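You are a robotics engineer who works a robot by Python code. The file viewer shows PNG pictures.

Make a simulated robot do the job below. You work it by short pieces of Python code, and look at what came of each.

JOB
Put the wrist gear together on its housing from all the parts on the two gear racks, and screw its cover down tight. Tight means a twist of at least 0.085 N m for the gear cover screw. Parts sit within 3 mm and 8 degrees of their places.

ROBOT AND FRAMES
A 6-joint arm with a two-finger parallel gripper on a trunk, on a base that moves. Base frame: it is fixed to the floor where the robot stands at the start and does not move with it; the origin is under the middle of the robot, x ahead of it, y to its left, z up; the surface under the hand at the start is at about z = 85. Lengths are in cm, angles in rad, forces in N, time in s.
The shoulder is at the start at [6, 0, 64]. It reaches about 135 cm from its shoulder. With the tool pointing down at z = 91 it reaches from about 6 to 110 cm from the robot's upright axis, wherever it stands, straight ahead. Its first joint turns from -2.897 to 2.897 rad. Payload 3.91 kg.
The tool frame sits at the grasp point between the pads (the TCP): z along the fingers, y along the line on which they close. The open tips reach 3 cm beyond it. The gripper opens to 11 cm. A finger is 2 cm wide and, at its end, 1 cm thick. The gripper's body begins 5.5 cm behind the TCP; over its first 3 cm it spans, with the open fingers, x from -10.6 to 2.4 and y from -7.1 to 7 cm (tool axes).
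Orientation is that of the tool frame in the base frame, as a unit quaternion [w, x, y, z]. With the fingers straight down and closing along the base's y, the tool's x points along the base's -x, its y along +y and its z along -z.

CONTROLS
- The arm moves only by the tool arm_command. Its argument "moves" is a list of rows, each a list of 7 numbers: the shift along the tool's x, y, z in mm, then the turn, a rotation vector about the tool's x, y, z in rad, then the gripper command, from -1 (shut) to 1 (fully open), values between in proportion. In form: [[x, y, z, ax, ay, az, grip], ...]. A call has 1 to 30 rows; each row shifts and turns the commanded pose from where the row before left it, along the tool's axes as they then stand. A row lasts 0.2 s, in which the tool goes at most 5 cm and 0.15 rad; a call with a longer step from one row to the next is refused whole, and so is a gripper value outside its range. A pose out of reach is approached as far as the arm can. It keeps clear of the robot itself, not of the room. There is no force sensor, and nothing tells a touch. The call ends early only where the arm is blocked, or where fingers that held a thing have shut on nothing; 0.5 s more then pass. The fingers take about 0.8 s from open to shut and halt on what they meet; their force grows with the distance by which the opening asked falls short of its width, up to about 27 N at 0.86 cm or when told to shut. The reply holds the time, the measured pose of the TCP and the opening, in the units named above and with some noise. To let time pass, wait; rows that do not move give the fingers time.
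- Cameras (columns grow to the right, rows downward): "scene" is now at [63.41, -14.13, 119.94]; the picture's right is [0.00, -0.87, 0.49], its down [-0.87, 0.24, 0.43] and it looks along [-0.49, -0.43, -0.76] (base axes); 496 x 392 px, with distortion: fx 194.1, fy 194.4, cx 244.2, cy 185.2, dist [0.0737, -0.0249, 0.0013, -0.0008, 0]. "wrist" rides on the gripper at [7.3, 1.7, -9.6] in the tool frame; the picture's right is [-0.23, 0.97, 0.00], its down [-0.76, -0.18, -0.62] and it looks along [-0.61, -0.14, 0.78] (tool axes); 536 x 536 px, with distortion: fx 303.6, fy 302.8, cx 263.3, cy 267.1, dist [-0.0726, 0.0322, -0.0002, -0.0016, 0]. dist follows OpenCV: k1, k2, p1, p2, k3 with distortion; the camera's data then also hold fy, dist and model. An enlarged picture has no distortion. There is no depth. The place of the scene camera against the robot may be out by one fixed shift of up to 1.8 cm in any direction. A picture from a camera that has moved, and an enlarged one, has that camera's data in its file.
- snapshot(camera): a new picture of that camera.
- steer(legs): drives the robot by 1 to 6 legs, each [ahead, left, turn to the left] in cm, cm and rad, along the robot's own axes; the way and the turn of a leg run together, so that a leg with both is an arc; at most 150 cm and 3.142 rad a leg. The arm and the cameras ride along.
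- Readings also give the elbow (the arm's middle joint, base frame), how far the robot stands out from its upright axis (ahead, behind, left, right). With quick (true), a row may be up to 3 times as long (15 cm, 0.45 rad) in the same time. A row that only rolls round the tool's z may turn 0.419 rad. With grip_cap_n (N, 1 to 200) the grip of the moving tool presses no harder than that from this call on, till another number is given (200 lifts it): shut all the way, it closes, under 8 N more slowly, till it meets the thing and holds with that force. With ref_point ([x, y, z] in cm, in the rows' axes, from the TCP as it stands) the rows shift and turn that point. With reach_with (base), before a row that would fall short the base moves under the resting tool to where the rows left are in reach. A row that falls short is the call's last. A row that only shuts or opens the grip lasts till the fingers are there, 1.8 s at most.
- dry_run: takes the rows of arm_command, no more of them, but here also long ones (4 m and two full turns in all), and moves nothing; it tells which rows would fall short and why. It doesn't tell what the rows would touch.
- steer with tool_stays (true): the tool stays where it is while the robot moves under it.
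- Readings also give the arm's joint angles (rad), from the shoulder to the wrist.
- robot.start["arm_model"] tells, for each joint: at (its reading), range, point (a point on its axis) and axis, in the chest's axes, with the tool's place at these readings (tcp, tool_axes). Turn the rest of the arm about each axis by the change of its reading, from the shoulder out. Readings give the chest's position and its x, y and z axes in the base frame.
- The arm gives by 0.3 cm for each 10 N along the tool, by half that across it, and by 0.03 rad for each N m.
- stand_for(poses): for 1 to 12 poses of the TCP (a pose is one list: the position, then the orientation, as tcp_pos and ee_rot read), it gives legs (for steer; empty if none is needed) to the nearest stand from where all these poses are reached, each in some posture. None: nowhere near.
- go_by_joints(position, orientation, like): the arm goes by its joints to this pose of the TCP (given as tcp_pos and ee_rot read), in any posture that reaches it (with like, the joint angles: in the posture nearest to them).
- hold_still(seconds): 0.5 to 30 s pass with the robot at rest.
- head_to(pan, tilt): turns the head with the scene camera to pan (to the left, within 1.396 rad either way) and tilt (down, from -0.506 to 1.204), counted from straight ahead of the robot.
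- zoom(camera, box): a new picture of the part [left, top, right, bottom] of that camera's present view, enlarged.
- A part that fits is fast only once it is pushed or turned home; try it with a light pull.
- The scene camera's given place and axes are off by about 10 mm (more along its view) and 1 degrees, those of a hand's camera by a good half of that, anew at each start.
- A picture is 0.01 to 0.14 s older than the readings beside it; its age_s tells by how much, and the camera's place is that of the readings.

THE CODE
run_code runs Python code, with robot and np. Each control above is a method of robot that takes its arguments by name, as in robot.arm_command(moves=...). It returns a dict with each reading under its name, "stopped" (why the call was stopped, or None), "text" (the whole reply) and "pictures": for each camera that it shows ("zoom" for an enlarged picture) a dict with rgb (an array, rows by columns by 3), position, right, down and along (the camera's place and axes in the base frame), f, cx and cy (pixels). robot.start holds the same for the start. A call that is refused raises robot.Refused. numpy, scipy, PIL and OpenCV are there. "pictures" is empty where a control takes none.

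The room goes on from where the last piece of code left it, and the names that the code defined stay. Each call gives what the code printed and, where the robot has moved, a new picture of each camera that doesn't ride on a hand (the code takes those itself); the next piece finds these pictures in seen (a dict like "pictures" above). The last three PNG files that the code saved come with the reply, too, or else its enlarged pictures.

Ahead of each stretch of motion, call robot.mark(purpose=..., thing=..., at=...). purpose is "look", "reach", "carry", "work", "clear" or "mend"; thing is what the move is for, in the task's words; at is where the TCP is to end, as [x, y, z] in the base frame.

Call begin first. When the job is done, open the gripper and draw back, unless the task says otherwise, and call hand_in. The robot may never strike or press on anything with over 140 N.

Request:
begin()

```text
The code runs in /workdir/runs/start0.
time: 0.0
tcp_pos: [58.82, -8.3, 117.21]
ee_rot: [-0.001, 0.0, 1.0, 0.0]
grip_width: 11.04
joint angles: [0.155, -0.075, 0.0, 1.461, 0.0, 1.754, -0.155]
elbow: [6.31, 0.01, 123.48]
robot x, y, heading: [-0.01, -0.19, 0.004]
stands out: [69.9, 30.5, 30.5, 30.5]
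chest position: [6.13, -0.08, 63.99]
chest axes: [[1.0, 0.0, -0.0026], [0.0, 1.0, 0.0003], [0.0026, -0.0003, 1.0]]
head pan, tilt: [-0.513, 0.515]
at 0 s; pictures: scene
```

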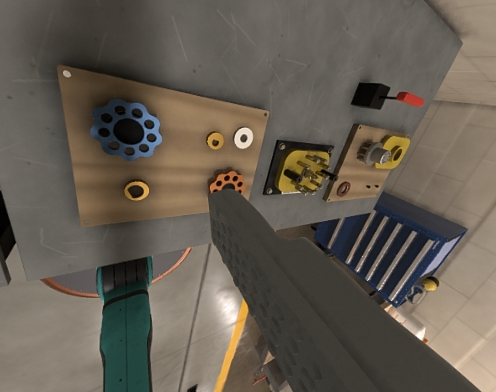

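```python
import json
s=robot.start
for k,v in s.items():
    if k!='pictures': print(k, v)
for k,p in s['pictures'].items():
    print(k,{a:(b if a!='rgb' else b.shape) for a,b in p.items()})
from PIL import Image
r=robot.snapshot(camera='wrist')
p=r['pictures']['wrist']
print({a:(b if a!='rgb' else b.shape) for a,b in p.items()})
Image.fromarray(p['rgb']).resize((1072,1072),Image.LANCZOS).save('w.png')
Image.fromarray(s['pictures']['scene']['rgb']).resize((1488,1176),Image.LANCZOS).save('s.png')
```

```text
stopped None
text time: 0.0
tcp_pos: [58.82, -8.3, 117.21]
ee_rot: [-0.001, 0.0, 1.0, 0.0]
grip_width: 11.04
joint angles: [0.155, -0.075, 0.0, 1.461, 0.0, 1.754, -0.155]
elbow: [6.31, 0.01, 123.48]
robot x, y, heading: [-0.01, -0.19, 0.004]
stands out: [69.9, 30.5, 30.5, 30.5]
chest position: [6.13, -0.08, 63.99]
chest axes: [[1.0, 0.0, -0.0026], [0.0, 1.0, 0.0003], [0.0026, -0.0003, 1.0]]
head pan, tilt: [-0.513, 0.515]
time 0.0
tcp_pos [58.82, -8.3, 117.21]
ee_rot [-0.001, 0.0, 1.0, 0.0]
grip_width 11.04
joint angles [0.155, -0.075, 0.0, 1.461, 0.0, 1.754, -0.155]
elbow [6.31, 0.01, 123.48]
robot x, y, heading [-0.01, -0.19, 0.004]
stands out [69.9, 30.5, 30.5, 30.5]
chest position [6.13, -0.08, 63.99]
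chest axes [[1.0, 0.0, -0.0026], [0.0, 1.0, 0.0003], [0.0026, -0.0003, 1.0]]
head pan, tilt [-0.513, 0.515]
arm_model {'at': [0.15586, -0.07487, 0.0, 1.46102, 0.00017, 1.75388, -0.15568], 'range': [[-2.86234, 2.86234], [-1.46608, 2.05949], [0.0, 0.0], [0.03491, 2.56563], [-2.86234, 2.86234], [-2.00713, 2.00713], [-3.00197, 3.00197]], 'point': [[-0.13, 0.01, -14.93], [-0.16, 0.02, 0.07], [-1.53, 0.23, 17.8], [-0.15, 0.01, 59.53], [16.0, -2.53, 67.33], [52.11, -8.21, 74.26], [52.14, -8.21, 67.26]], 'axis': [[0.0026, -0.0003, -1.0], [0.1552, 0.9879, 0.0001], [0.0, 0.0, 0.0], [0.1552, 0.9879, 0.0001], [0.9706, -0.1525, 0.1863], [0.1551, 0.9879, 0.0003], [0.0042, -0.0003, -1.0]], 'slides': [False, False, False, False, False, False, False], 'tcp': [52.2, -8.21, 53.76], 'tool_axes': [[-1.0, 0.0002, -0.0042], [0.0002, 1.0, -0.0003], [0.0042, -0.0003, -1.0]]}
scene {'position': array([ 63.41, -14.13, 119.94]), 'right': array([ 3.000e-04, -8.715e-01,  4.903e-01]), 'down': array([-0.8697,  0.2418,  0.4303]), 'along': array([-0.4936, -0.4266, -0.7579]), 'f': 194.1, 'cx': 244.2, 'cy': 185.2, 'fy': 194.4, 'dist': array([ 0.0737, -0.0249,  0.0013, -0.0008,  0.    ]), 'model': 'radial', 'age_s': 0.1, 'rgb': (392, 496, 3)}
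wrist {'position': array([ 51.59,  -6.35, 126.92]), 'right': array([0.2272, 0.9738, 0.0011]), 'down': array([ 0.7629, -0.1787,  0.6214]), 'along': array([ 0.6054, -0.1403, -0.7835]), 'f': 303.6, 'cx': 263.3, 'cy': 267.1, 'fy': 302.8, 'dist': array([-0.0726,  0.0322, -0.0002, -0.0016,  0.    ]), 'model': 'radial', 'age_s': 0.101, 'rgb': (536, 536, 3)}
{'position': array([ 51.59,  -6.35, 126.92]), 'right': array([0.2272, 0.9738, 0.0011]), 'down': array([ 0.7629, -0.1787,  0.6214]), 'along': array([ 0.6054, -0.1403, -0.7835]), 'f': 303.6, 'cx': 263.3, 'cy': 267.1, 'fy': 302.8, 'dist': array([-0.0726,  0.0322, -0.0002, -0.0016,  0.    ]), 'model': 'radial', 'age_s': 0.101, 'rgb': (536, 536, 3)}
at 0 s; pictures: w.png, s.png
```

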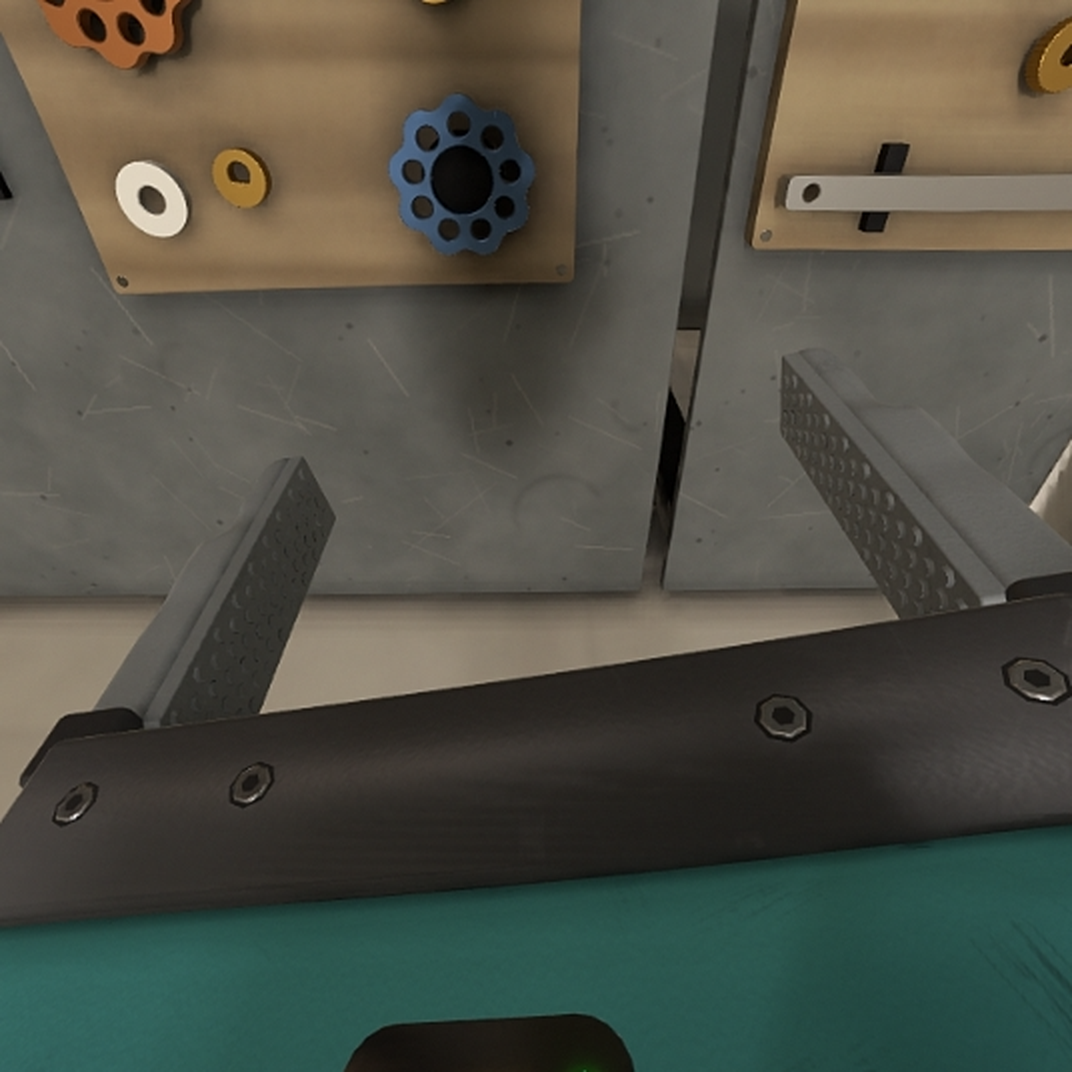

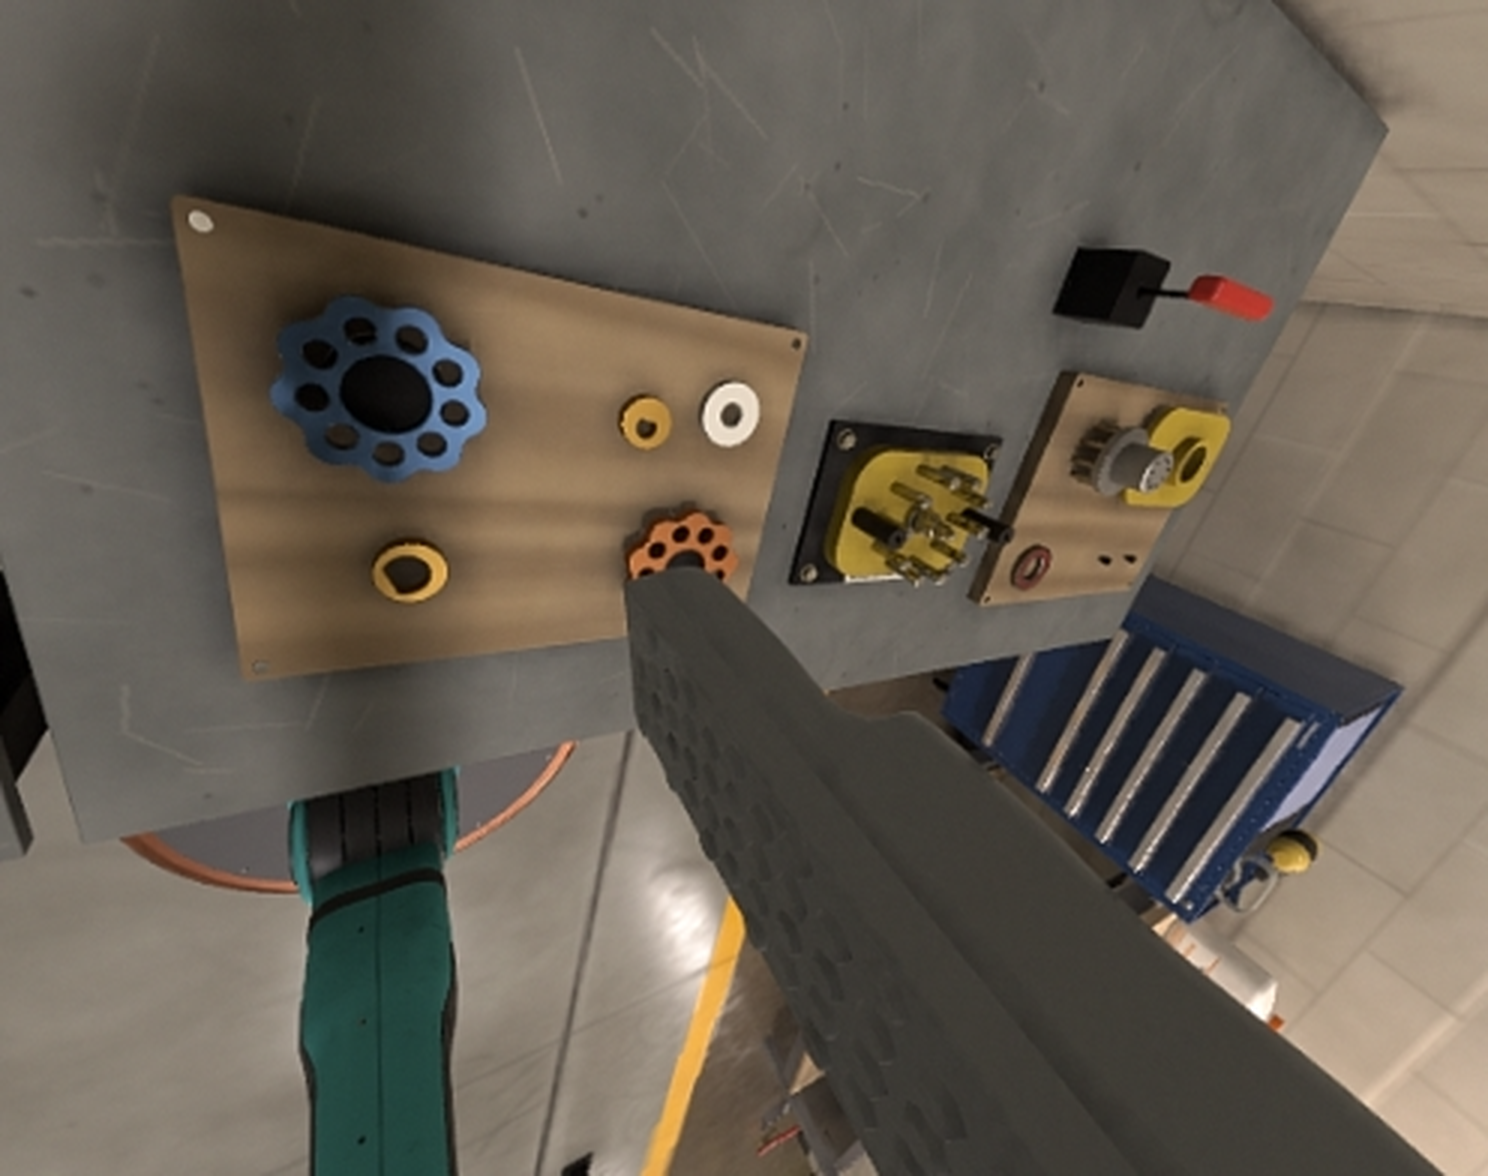

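```python
def zoom(cam,box,name=None):
    r=robot.zoom(camera=cam,box=box)
    p=r['pictures']['zoom']
    if name: Image.fromarray(p['rgb']).resize((p['rgb'].shape[1]*2,p['rgb'].shape[0]*2),Image.LANCZOS).save(name)
    return p
Z={}
Z['h0']=zoom('scene',[260,128,345,205],'a.png')
Z['r0']=zoom('scene',[345,120,420,180],'b.png')
Z['r1']=zoom('scene',[320,160,395,220],'c.png')
for k,p in Z.items(): print({a:(b if a!='rgb' else b.shape) for a,b in p.items()})
```

```text
{'position': array([ 63.41, -14.13, 119.94]), 'right': array([ 3.000e-04, -8.715e-01,  4.903e-01]), 'down': array([-0.8697,  0.2418,  0.4303]), 'along': array([-0.4936, -0.4266, -0.7579]), 'f': 983.3, 'cx': -43.1, 'cy': 287.7, 'age_s': 0.1, 'rgb': (388, 496, 3)}
{'position': array([ 63.41, -14.13, 119.94]), 'right': array([ 3.000e-04, -8.715e-01,  4.903e-01]), 'down': array([-0.8697,  0.2418,  0.4303]), 'along': array([-0.4936, -0.4266, -0.7579]), 'f': 1285.4, 'cx': -639.0, 'cy': 422.1, 'age_s': 0.1, 'rgb': (388, 496, 3)}
{'position': array([ 63.41, -14.13, 119.94]), 'right': array([ 3.000e-04, -8.715e-01,  4.903e-01]), 'down': array([-0.8697,  0.2418,  0.4303]), 'along': array([-0.4936, -0.4266, -0.7579]), 'f': 1270.8, 'cx': -475.6, 'cy': 163.2, 'age_s': 0.1, 'rgb': (388, 496, 3)}
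at 0 s; pictures: a.png, b.png, c.png
```

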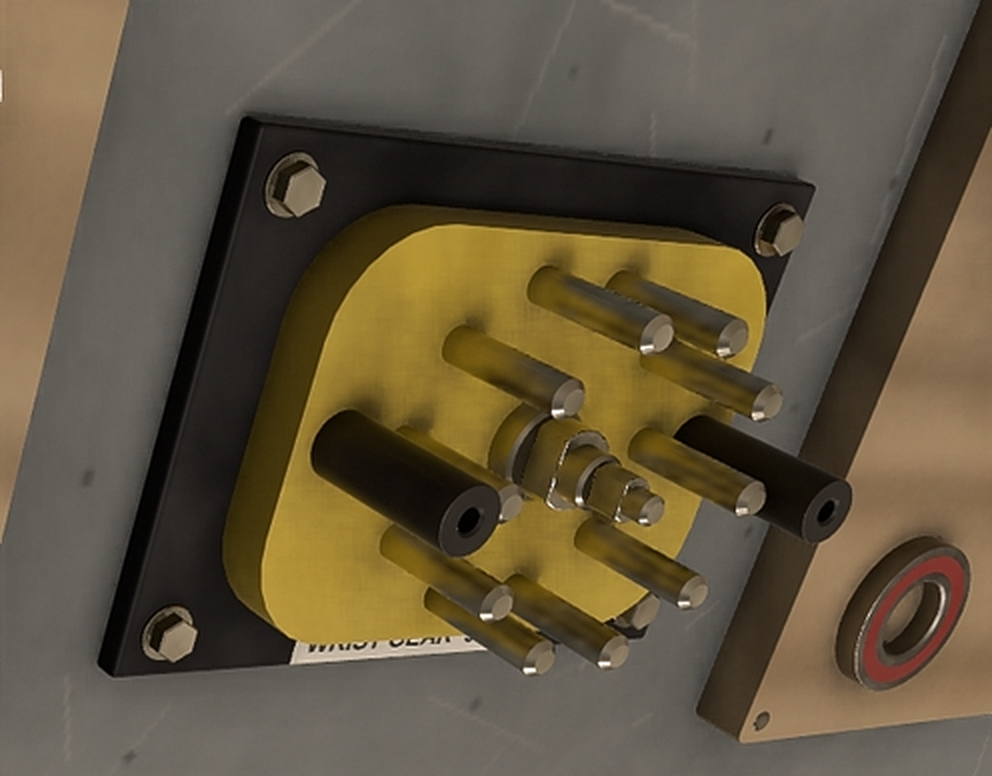

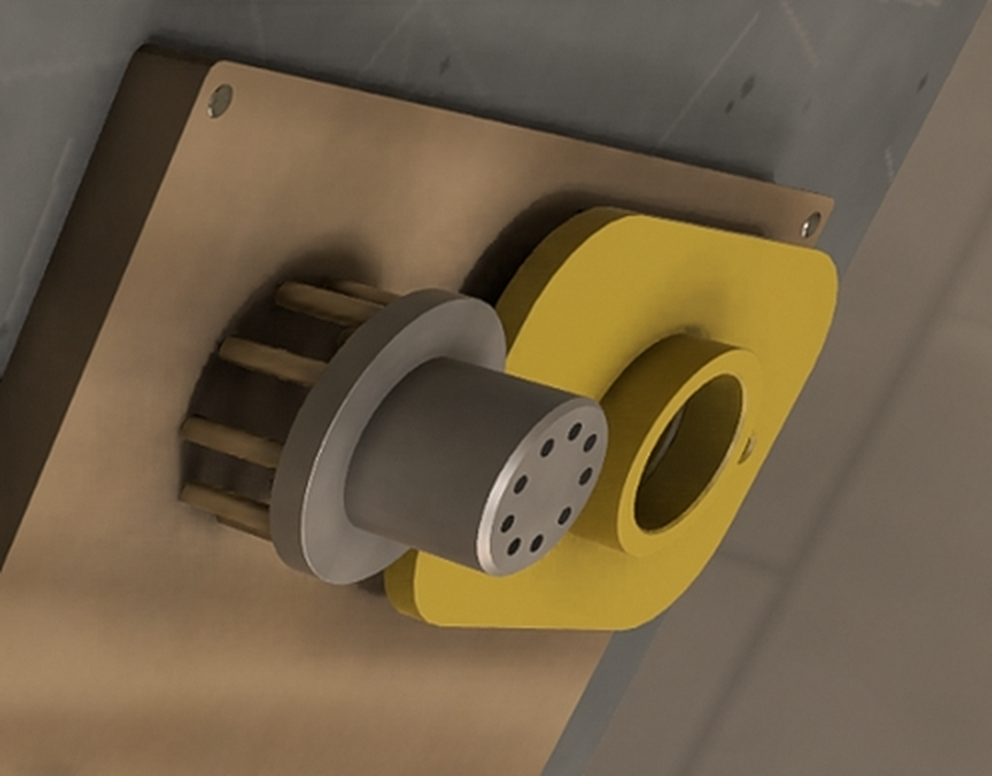

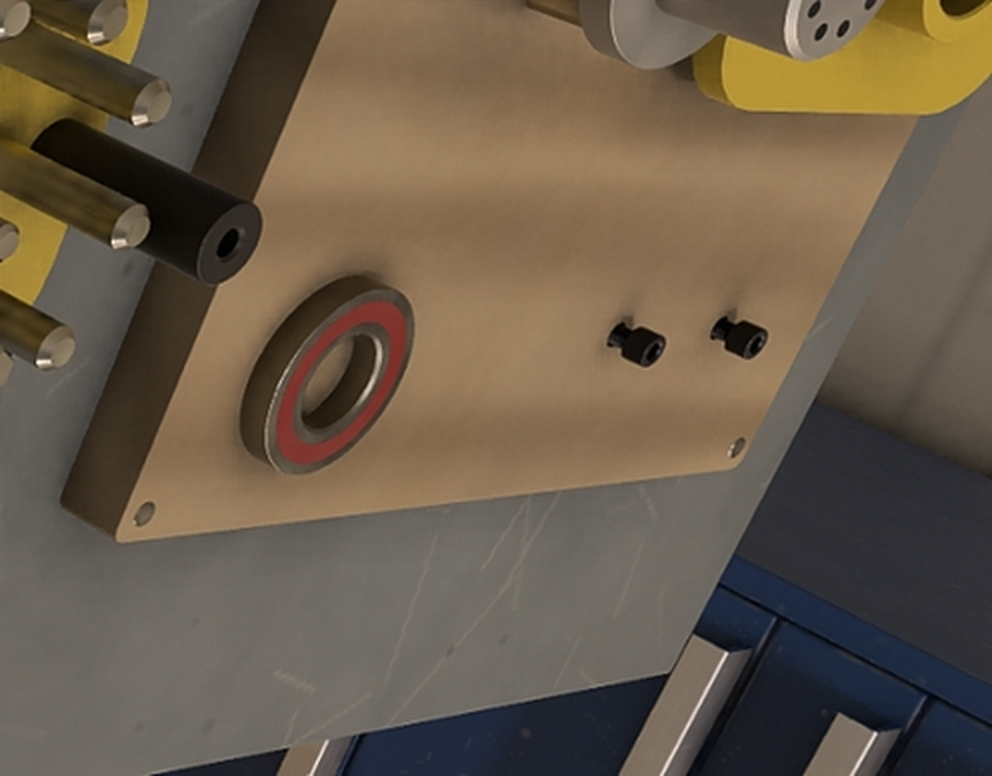

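```python
Z['blue']=zoom('scene',[80,90,175,170],'a.png')
Z['cam1']=zoom('scene',[100,165,175,225],'b.png')
Z['cam2']=zoom('scene',[190,120,275,200],'c.png')
```

```text
at 0 s; pictures: a.png, b.png, c.png
```

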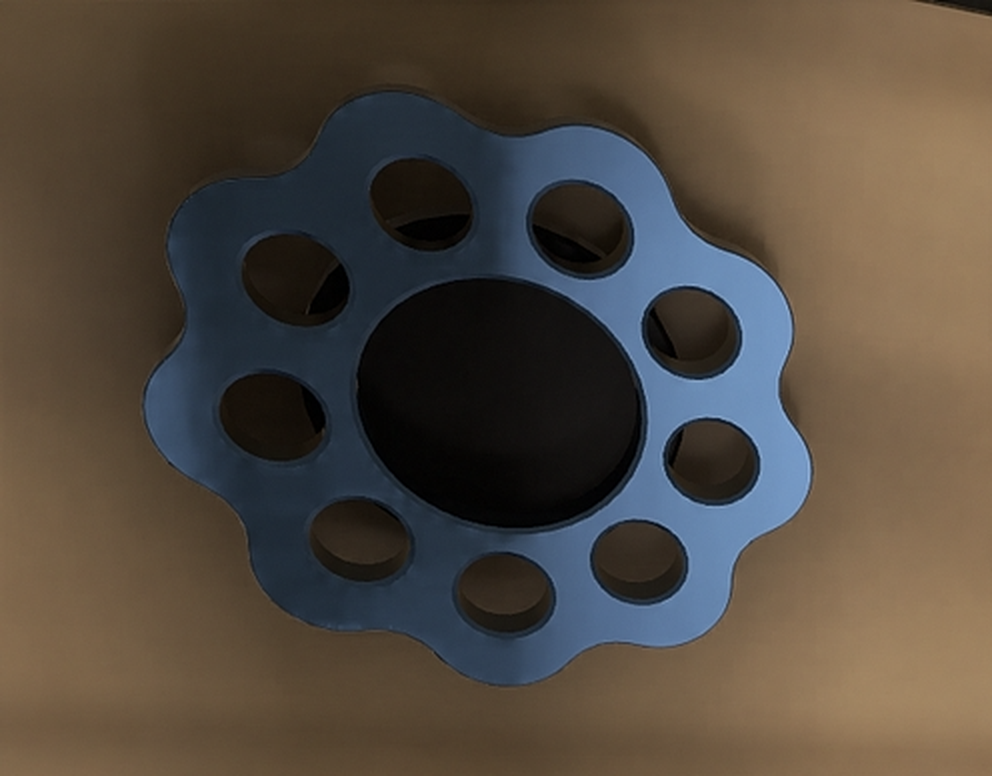

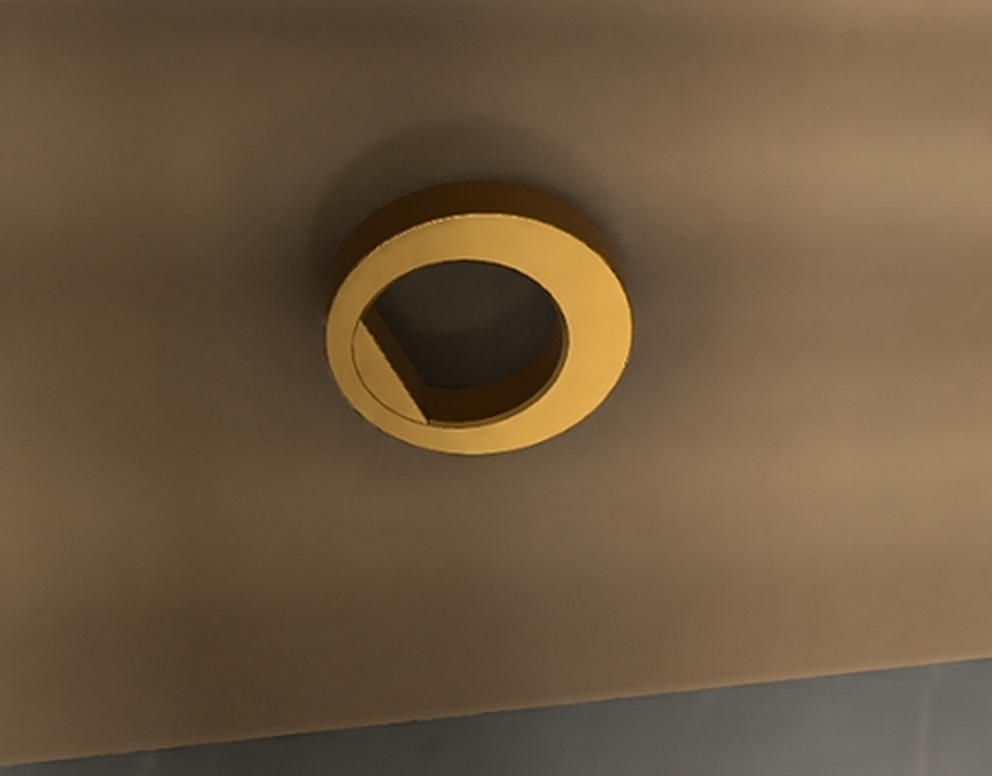

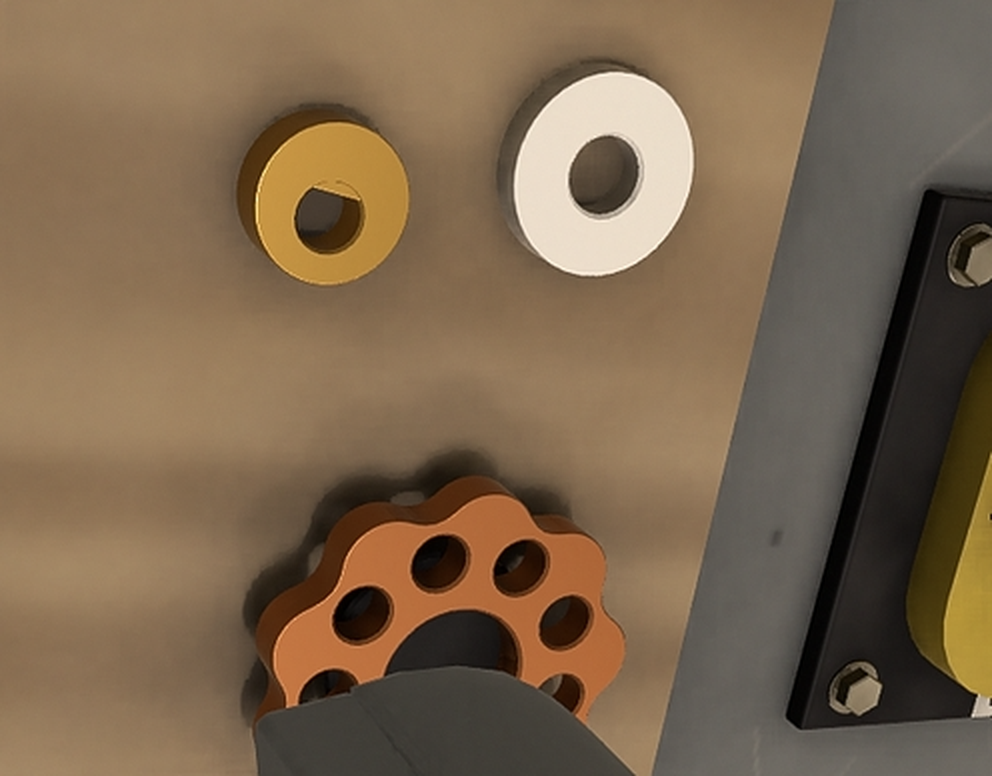

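```python
Z['drv']=zoom('scene',[345,65,430,130],'a.png')
Z['wblue']=zoom('wrist',[180,35,285,140],'b.png')
Z['wcam2']=zoom('wrist',[50,50,145,145],'c.png')
```

```text
at 0 s; pictures: a.png, b.png, c.png
```

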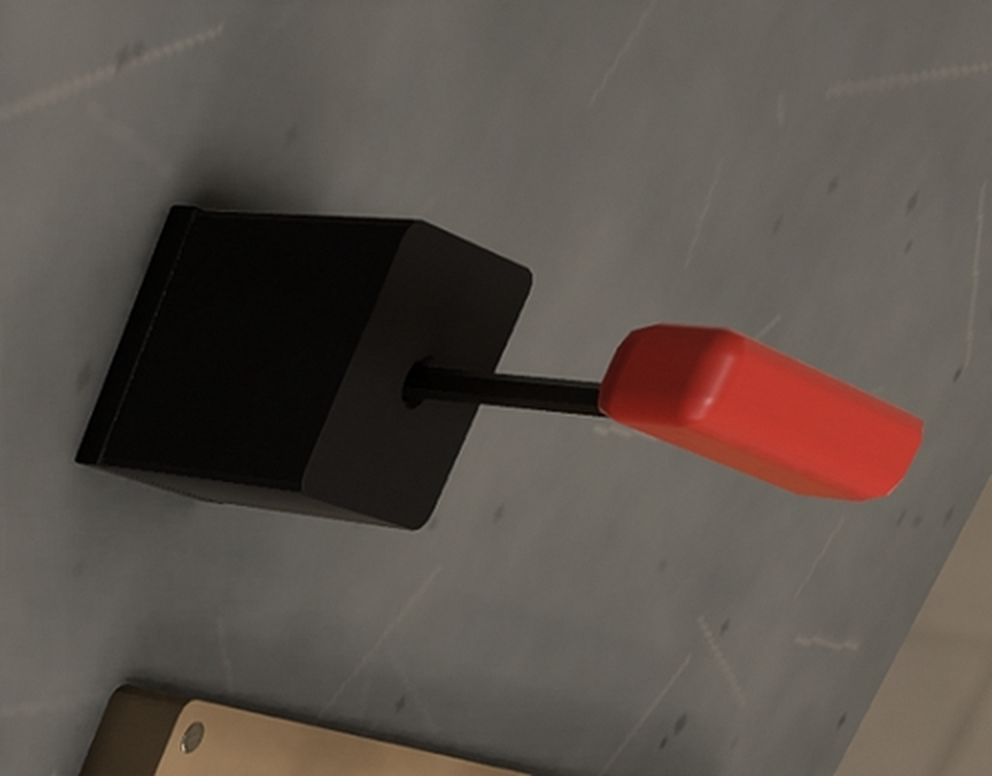

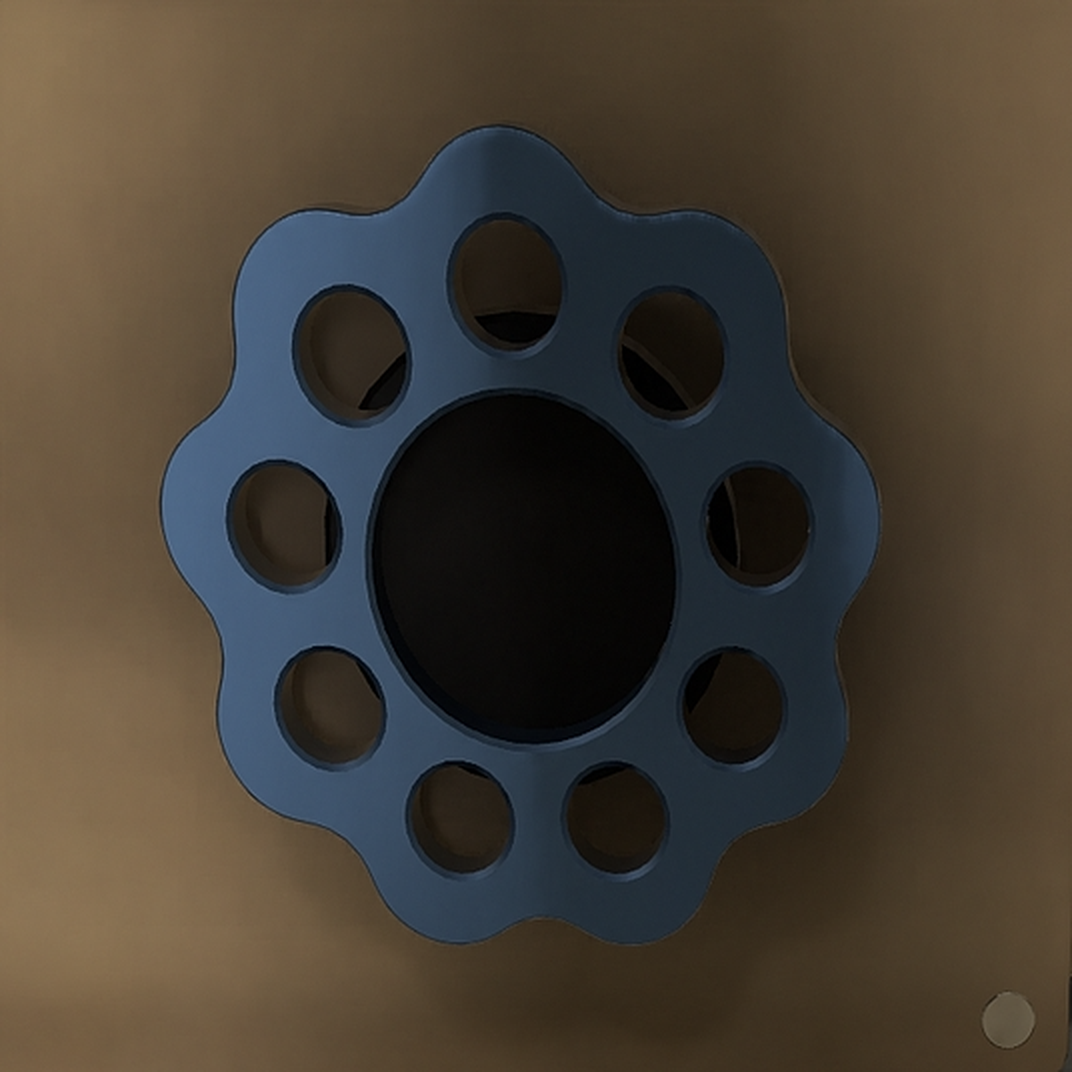

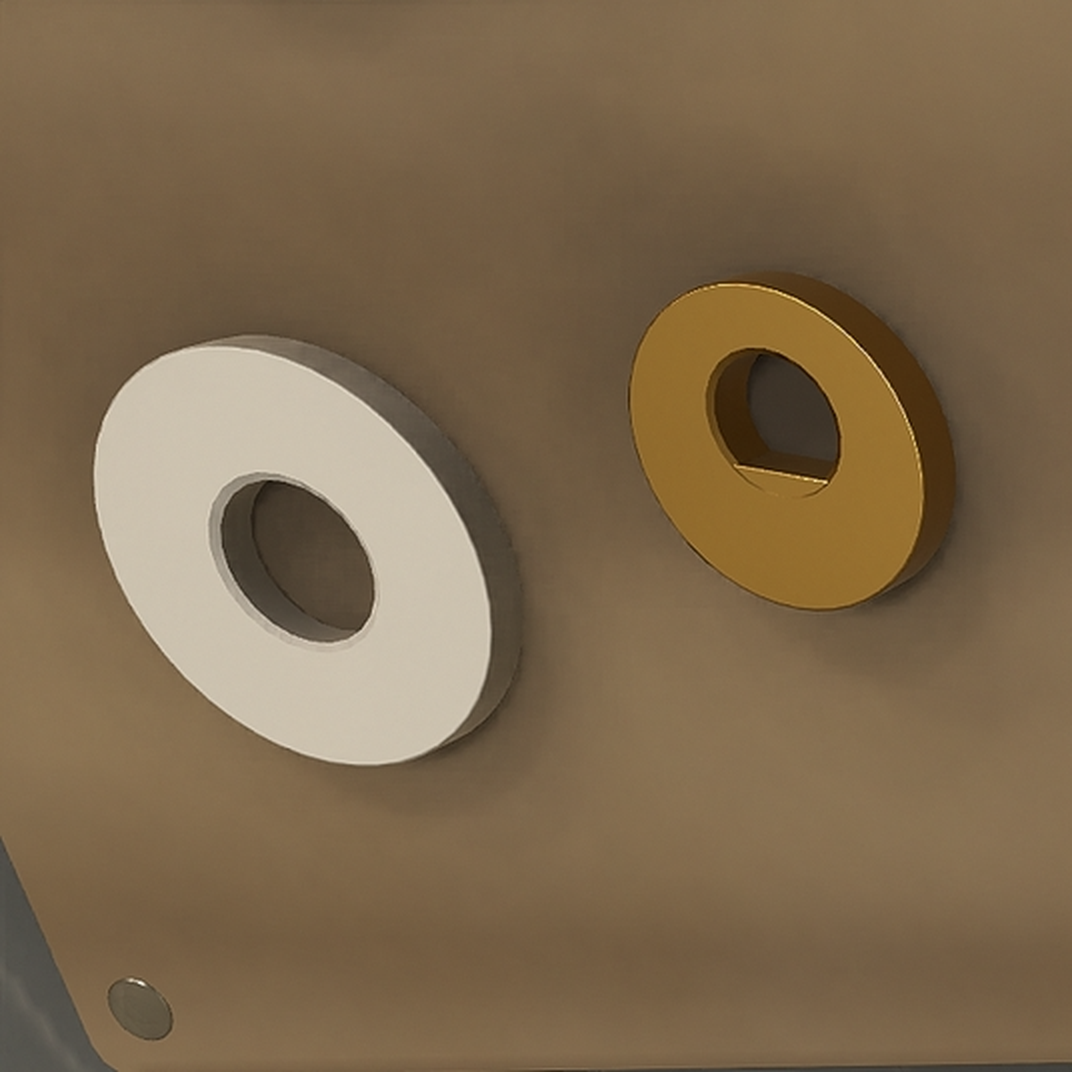

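```python
import cv2, time, pickle, os
from scipy.spatial.transform import Rotation as Rot
from scipy.optimize import least_squares
np.set_printoptions(precision=3,suppress=True,linewidth=150)
def camR(p):
    R=np.array([p['right'],p['down'],p['along']]).T
    u,_,vt=np.linalg.svd(R); return u@vt
def ray(p,uv):
    uv=np.array(uv,float).reshape(-1,2)
    K=np.array([[p['f'],0,p['cx']],[0,p.get('fy',p['f']),p['cy']],[0,0,1]])
    d=p.get('dist',None)
    n=cv2.undistortPoints(uv.reshape(-1,1,2),K,d if d is not None else np.zeros(5)).reshape(-1,2)
    v=np.c_[n,np.ones(len(n))]@camR(p).T
    return v/np.linalg.norm(v,axis=1,keepdims=True)
def onz(p,uv,z):
    v=ray(p,uv); o=np.array(p['position'])
    return o+v*((z-o[2])/v[:,2:3])
def proj(p,X):
    X=np.array(X,float).reshape(-1,3)
    c=(X-p['position'])@camR(p)
    x=c[:,0]/c[:,2]; y=c[:,1]/c[:,2]
    d=p.get('dist',None)
    if d is not None:
        r2=x*x+y*y; k=1+d[0]*r2+d[1]*r2*r2+d[4]*r2**3
        x,y=x*k+2*d[2]*x*y+d[3]*(r2+2*x*x), y*k+d[2]*(r2+2*y*y)+2*d[3]*x*y
    return np.c_[p['f']*x+p['cx'],p.get('fy',p['f'])*y+p['cy']]
def tri(obs):
    A=np.zeros((3,3));b=np.zeros(3);L=[]
    for p,uv in obs:
        v=ray(p,uv)[0];M=np.eye(3)-np.outer(v,v);A+=M;b+=M@p['position'];L.append((M,p['position']))
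    X=np.linalg.solve(A,b)
    return X,[round(float(np.linalg.norm(M@(X-o))),3) for M,o in L]
S0=s['pictures']['scene'];W0=s['pictures']['wrist']
print(tri([(S0,np.array([201,221])/3),(W0,np.array([561,270])/2)]))
print(tri([(S0,np.array([796,344])/3),(W0,np.array([122,281])/2)]))
print('spacer',tri([(Z['cam2'],np.array([606,175])/2),(Z['wcam2'],np.array([293,562])/2)]))
print('blue',tri([(Z['blue'],np.array([500,403])/2),(Z['wblue'],np.array([523,570])/2)]))
for n,uv in dict(cam1=[410,572],orange=[683,565],hb1=[833,421],hb2=[1002,438],hb3=[793,583],bear=[1032,567],rb1=[1075,373],rb2=[978,606],rb3=[1133,590],rb4=[1228,405],keybase=[1055,313]).items():
    print(n,onz(S0,np.array(uv)/3,85))
for i in range(5):
    r=robot.snapshot(camera='wrist'); print({k:v for k,v in r.items() if k not in('pictures',)}, r['pictures']['wrist']['position'])
print(os.listdir('.'))
```

```text
(array([63.438, -7.575, 80.259]), [1.135, 1.135])
(array([ 56.393, -36.506,  85.941]), [1.354, 1.354])
spacer (array([ 52.464, -31.712,  85.855]), [1.341, 1.341])
blue (array([ 55.815, -12.634,  83.953]), [1.186, 1.186])
cam1 [[ 45.552 -12.303  85.   ]]
orange [[ 41.036 -29.491  85.   ]]
hb1 [[ 50.127 -42.698  85.   ]]
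hb2 [[ 45.349 -63.268  85.   ]]
hb3 [[ 36.228 -39.847  85.   ]]
bear [[ 27.896 -74.241  85.   ]]
rb1 [[ 50.351 -71.633  85.   ]]
rb2 [[ 25.056 -66.102  85.   ]]
rb3 [[  16.586 -100.089   85.   ]]
rb4 [[  42.574 -104.706   85.   ]]
keybase [[ 56.06  -66.188  85.   ]]
{'stopped': None, 'text': 'taken', 'taken': ''} [ 51.59  -6.35 126.92]
{'stopped': None, 'text': 'taken', 'taken': ''} [ 51.59  -6.35 126.92]
{'stopped': None, 'text': 'taken', 'taken': ''} [ 51.59  -6.35 126.92]
{'stopped': None, 'text': 'taken', 'taken': ''} [ 51.59  -6.35 126.92]
{'stopped': None, 'text': 'taken', 'taken': ''} [ 51.59  -6.35 126.92]
['now.json', '.link', '.new', 'a.png', '.mark', 'c.png', 's.png', 'w.png', '.shown', 'printed.txt', 'pics', 'b.png']
at 0 s; pictures: none, as the robot has not moved
```

```python
pins=np.array([(657,335),(733,337),(767,402),(750,498),(692,592),(613,654),(540,658),(497,603),(508,503),(568,399)])/2
for z in (88,90):
    P=onz(Z['h0'],pins,z);c=P.mean(0);print(z,c,np.linalg.norm(P-c,axis=1),np.degrees(np.arctan2(*(P-c)[:,[1,0]].T)))
Q=onz(Z['h0'],np.array([(469,517),(828,510)])/2,91);print(Q,Q.mean(0),np.linalg.norm(Q[0]-Q[1]),np.degrees(np.arctan2(*(Q[0]-Q[1])[[1,0]])))
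Z['shaft']=zoom('scene',[295,160,325,186],'a.png')
Z['lf']=zoom('wrist',[90,205,190,305],'b.png')
Z['rf']=zoom('wrist',[370,155,470,255],'c.png')
```

```text
88 [ 38.664 -54.697  88.   ] [4.986 5.019 5.055 5.06  5.036 5.062 4.986 5.035 5.03  5.056] [   5.037  -31.324  -67.717 -103.178 -139.091 -175.251  148.638  112.028   76.381   41.376]
90 [ 40.214 -52.157  90.   ] [4.674 4.705 4.739 4.743 4.721 4.745 4.674 4.719 4.715 4.74 ] [   5.037  -31.324  -67.717 -103.178 -139.091 -175.251  148.638  112.028   76.381   41.376]
[[ 42.003 -45.247  91.   ]
 [ 38.71  -58.782  91.   ]] [ 40.356 -52.015  91.   ] 13.930152130266976 76.3267623730453
at 0 s; pictures: a.png, b.png, c.png
```

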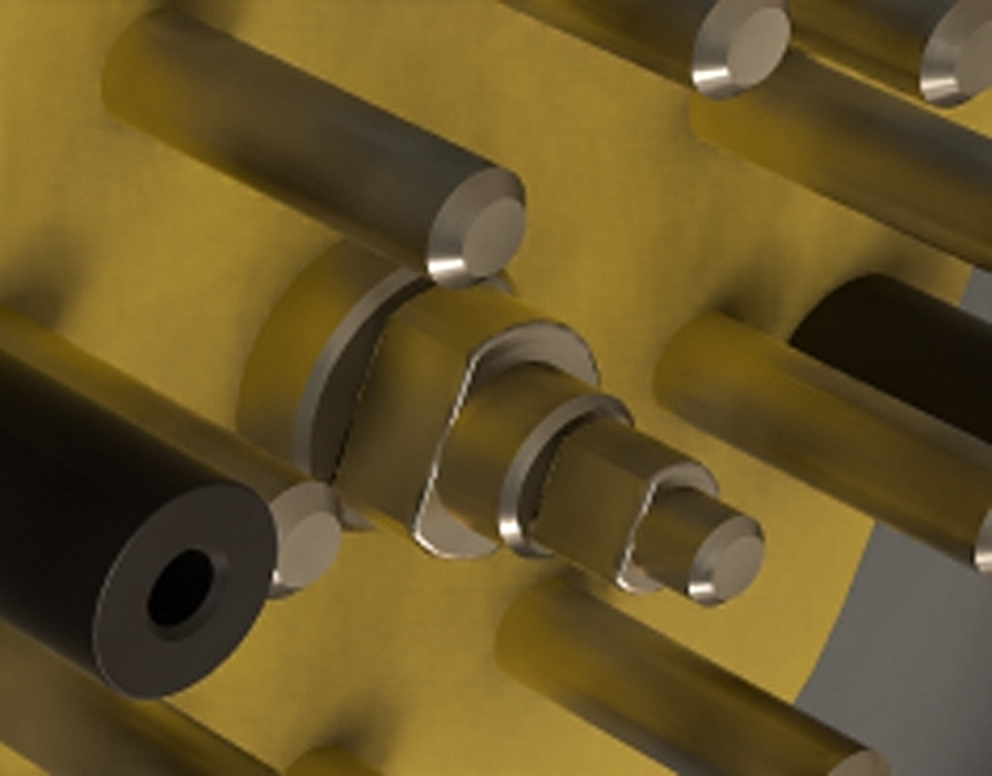

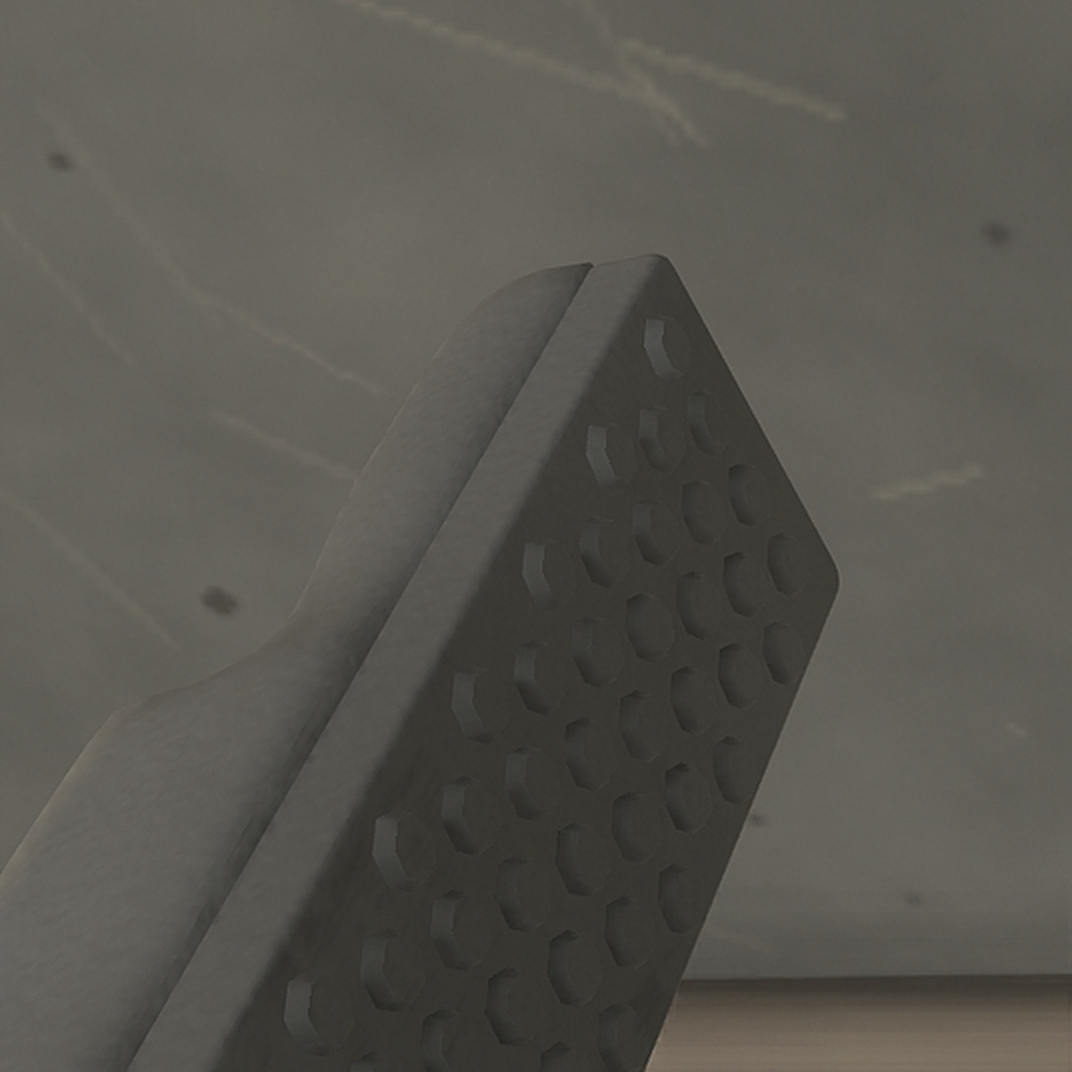

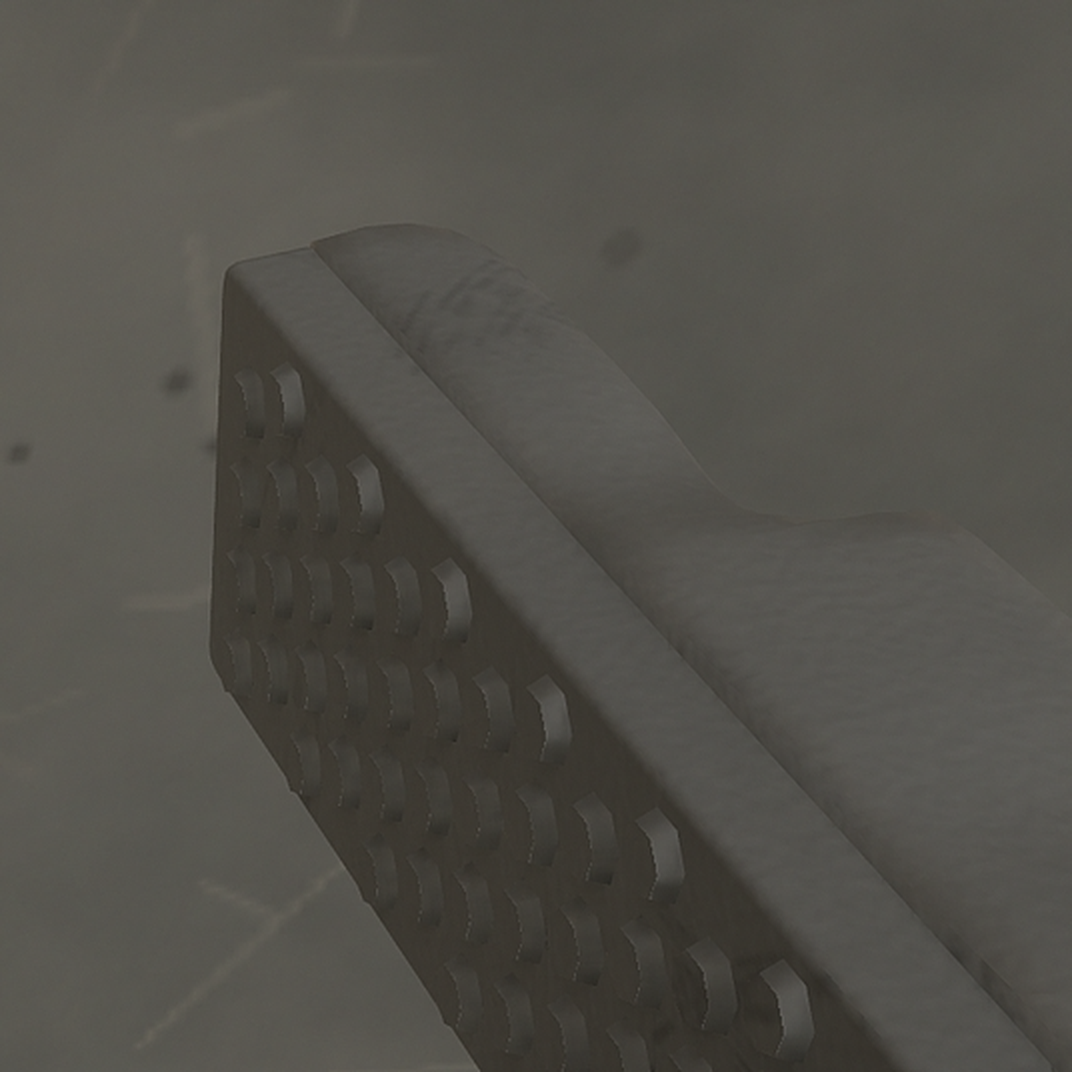

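```python
def ang(v): return float(np.degrees(np.arctan2(v[1],v[0])))
def circ(P):
    P=np.array(P)[:,:2];A=np.c_[2*P,np.ones(len(P))];b=(P**2).sum(1);x=np.linalg.lstsq(A,b,rcond=None)[0]
    r=np.sqrt(x[2]+x[0]**2+x[1]**2);return x[:2],r,float(np.std(np.linalg.norm(P-x[:2],axis=1)))
def zat(p,uv,xy):
    v=ray(p,uv)[0];o=p['position'];t=np.dot(np.array(xy)-o[:2],v[:2])/np.dot(v[:2],v[:2]);X=o+t*v
    return X[2],np.linalg.norm(X[:2]-xy)
P=onz(Z['h0'],pins,90);c=P.mean(0)
for e,z in (([(472,360),(418,530)],87.8),([(653,483),(620,578)],89.5),([(385,328),(335,485)],87)):
    E=onz(Z['shaft'],np.array(e)/2,z);print('flat normal',ang(E[0]-E[1])+90,np.linalg.norm(E[0]-E[1]),E.mean(0)-c)
print('shaft top',zat(Z['h0'],np.array([650,510])/2,c[:2]))
print('pin base',zat(Z['h0'],np.array([461,345])/2,P[9,:2]),zat(Z['h0'],np.array([546,286])/2,P[0,:2]))
print('post top', zat(Z['h0'],np.array([469,517])/2,c[:2]+6.98*np.array([np.cos(1.332),np.sin(1.332)])))
# cam1
o=onz(Z['cam1'],np.array([(326,340),(480,213),(632,325),(475,454),(370,255),(590,250),(590,415),(365,415)])/2,86);co,ro,e=circ(o);print('cam1 out',co,ro,e)
i=onz(Z['cam1'],np.array([(351,345),(465,260),(570,340),(460,428),(380,405),(390,283),(540,285),(540,400)])/2,86);ci,ri,e=circ(i);print('cam1 in',ci,ri,e,'ecc',np.linalg.norm(co-ci),ang(co-ci))
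E=onz(Z['cam1'],np.array([(360,320),(428,422)])/2,86);print('flat normal',ang(E[0]-E[1])+90,E.mean(0)[:2]-ci)
o=onz(Z['wcam2'],np.array([(629,400),(728,283),(922,495),(825,609),(850,340),(690,545),(655,318),(898,575)])/2,86);co,ro,e=circ(o);print('cam2 out',co,ro,e)
i=onz(Z['wcam2'],np.array([(706,400),(755,348),(841,440),(790,497),(735,468),(812,377)])/2,86);ci,ri,e=circ(i);print('cam2 in',ci,ri,e,'ecc',np.linalg.norm(co-ci),ang(co-ci))
E=onz(Z['wcam2'],np.array([(735,465),(828,483)])/2,86);print('flat normal',ang(E[0]-E[1])+90,E.mean(0)[:2]-ci)
i=onz(Z['wblue'],np.array([(372,555),(515,394),(677,575),(530,743),(410,440),(630,445),(640,690),(420,690)])/2,86.5);print('blue bore',circ(i))
Z['wor']=zoom('wrist',[10,0,110,60],'a.png')
Z['wc1']=zoom('wrist',[170,0,270,60],'b.png')
Z['wn']=zoom('wrist',[370,0,536,130],'c.png')
```

```text
flat normal 79.50835554132954 1.6382497768781132 [-0.014  0.468 -2.2  ]
flat normal 78.46117300851627 0.9044265844997693 [-0.253 -0.152 -0.5  ]
flat normal 78.87442826089801 1.5208404566301932 [ 0.085  0.722 -3.   ]
shaft top (np.float64(90.5278554177542), np.float64(0.01798904257491129))
pin base (np.float64(86.30451033966499), np.float64(0.03978959944843597)) (np.float64(86.30645596936091), np.float64(0.017094847066587173))
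post top (np.float64(90.85899953253926), np.float64(0.04114583965779098))
cam1 out [ 45.96  -12.402] 1.7768272692876126 0.01937195011926491
cam1 in [ 45.898 -12.131] 1.2560679160692938 0.01145580251942489 ecc 0.27863677996865027 -77.04440301848918
flat normal 102.31667290943308 [-0.147  0.841]
cam2 out [ 52.772 -24.246] 1.542715667530184 0.012681918490833232
cam2 in [ 52.526 -24.137] 0.702152010891998 0.004151689518985833 ecc 0.2697250062302472 -23.912021186608637
flat normal -23.15750420079725 [ 0.453 -0.167]
blue bore (array([ 56.001, -11.209]), np.float64(1.8371437898357963), 0.015653831927928925)
at 0 s; pictures: a.png, b.png, c.png
```

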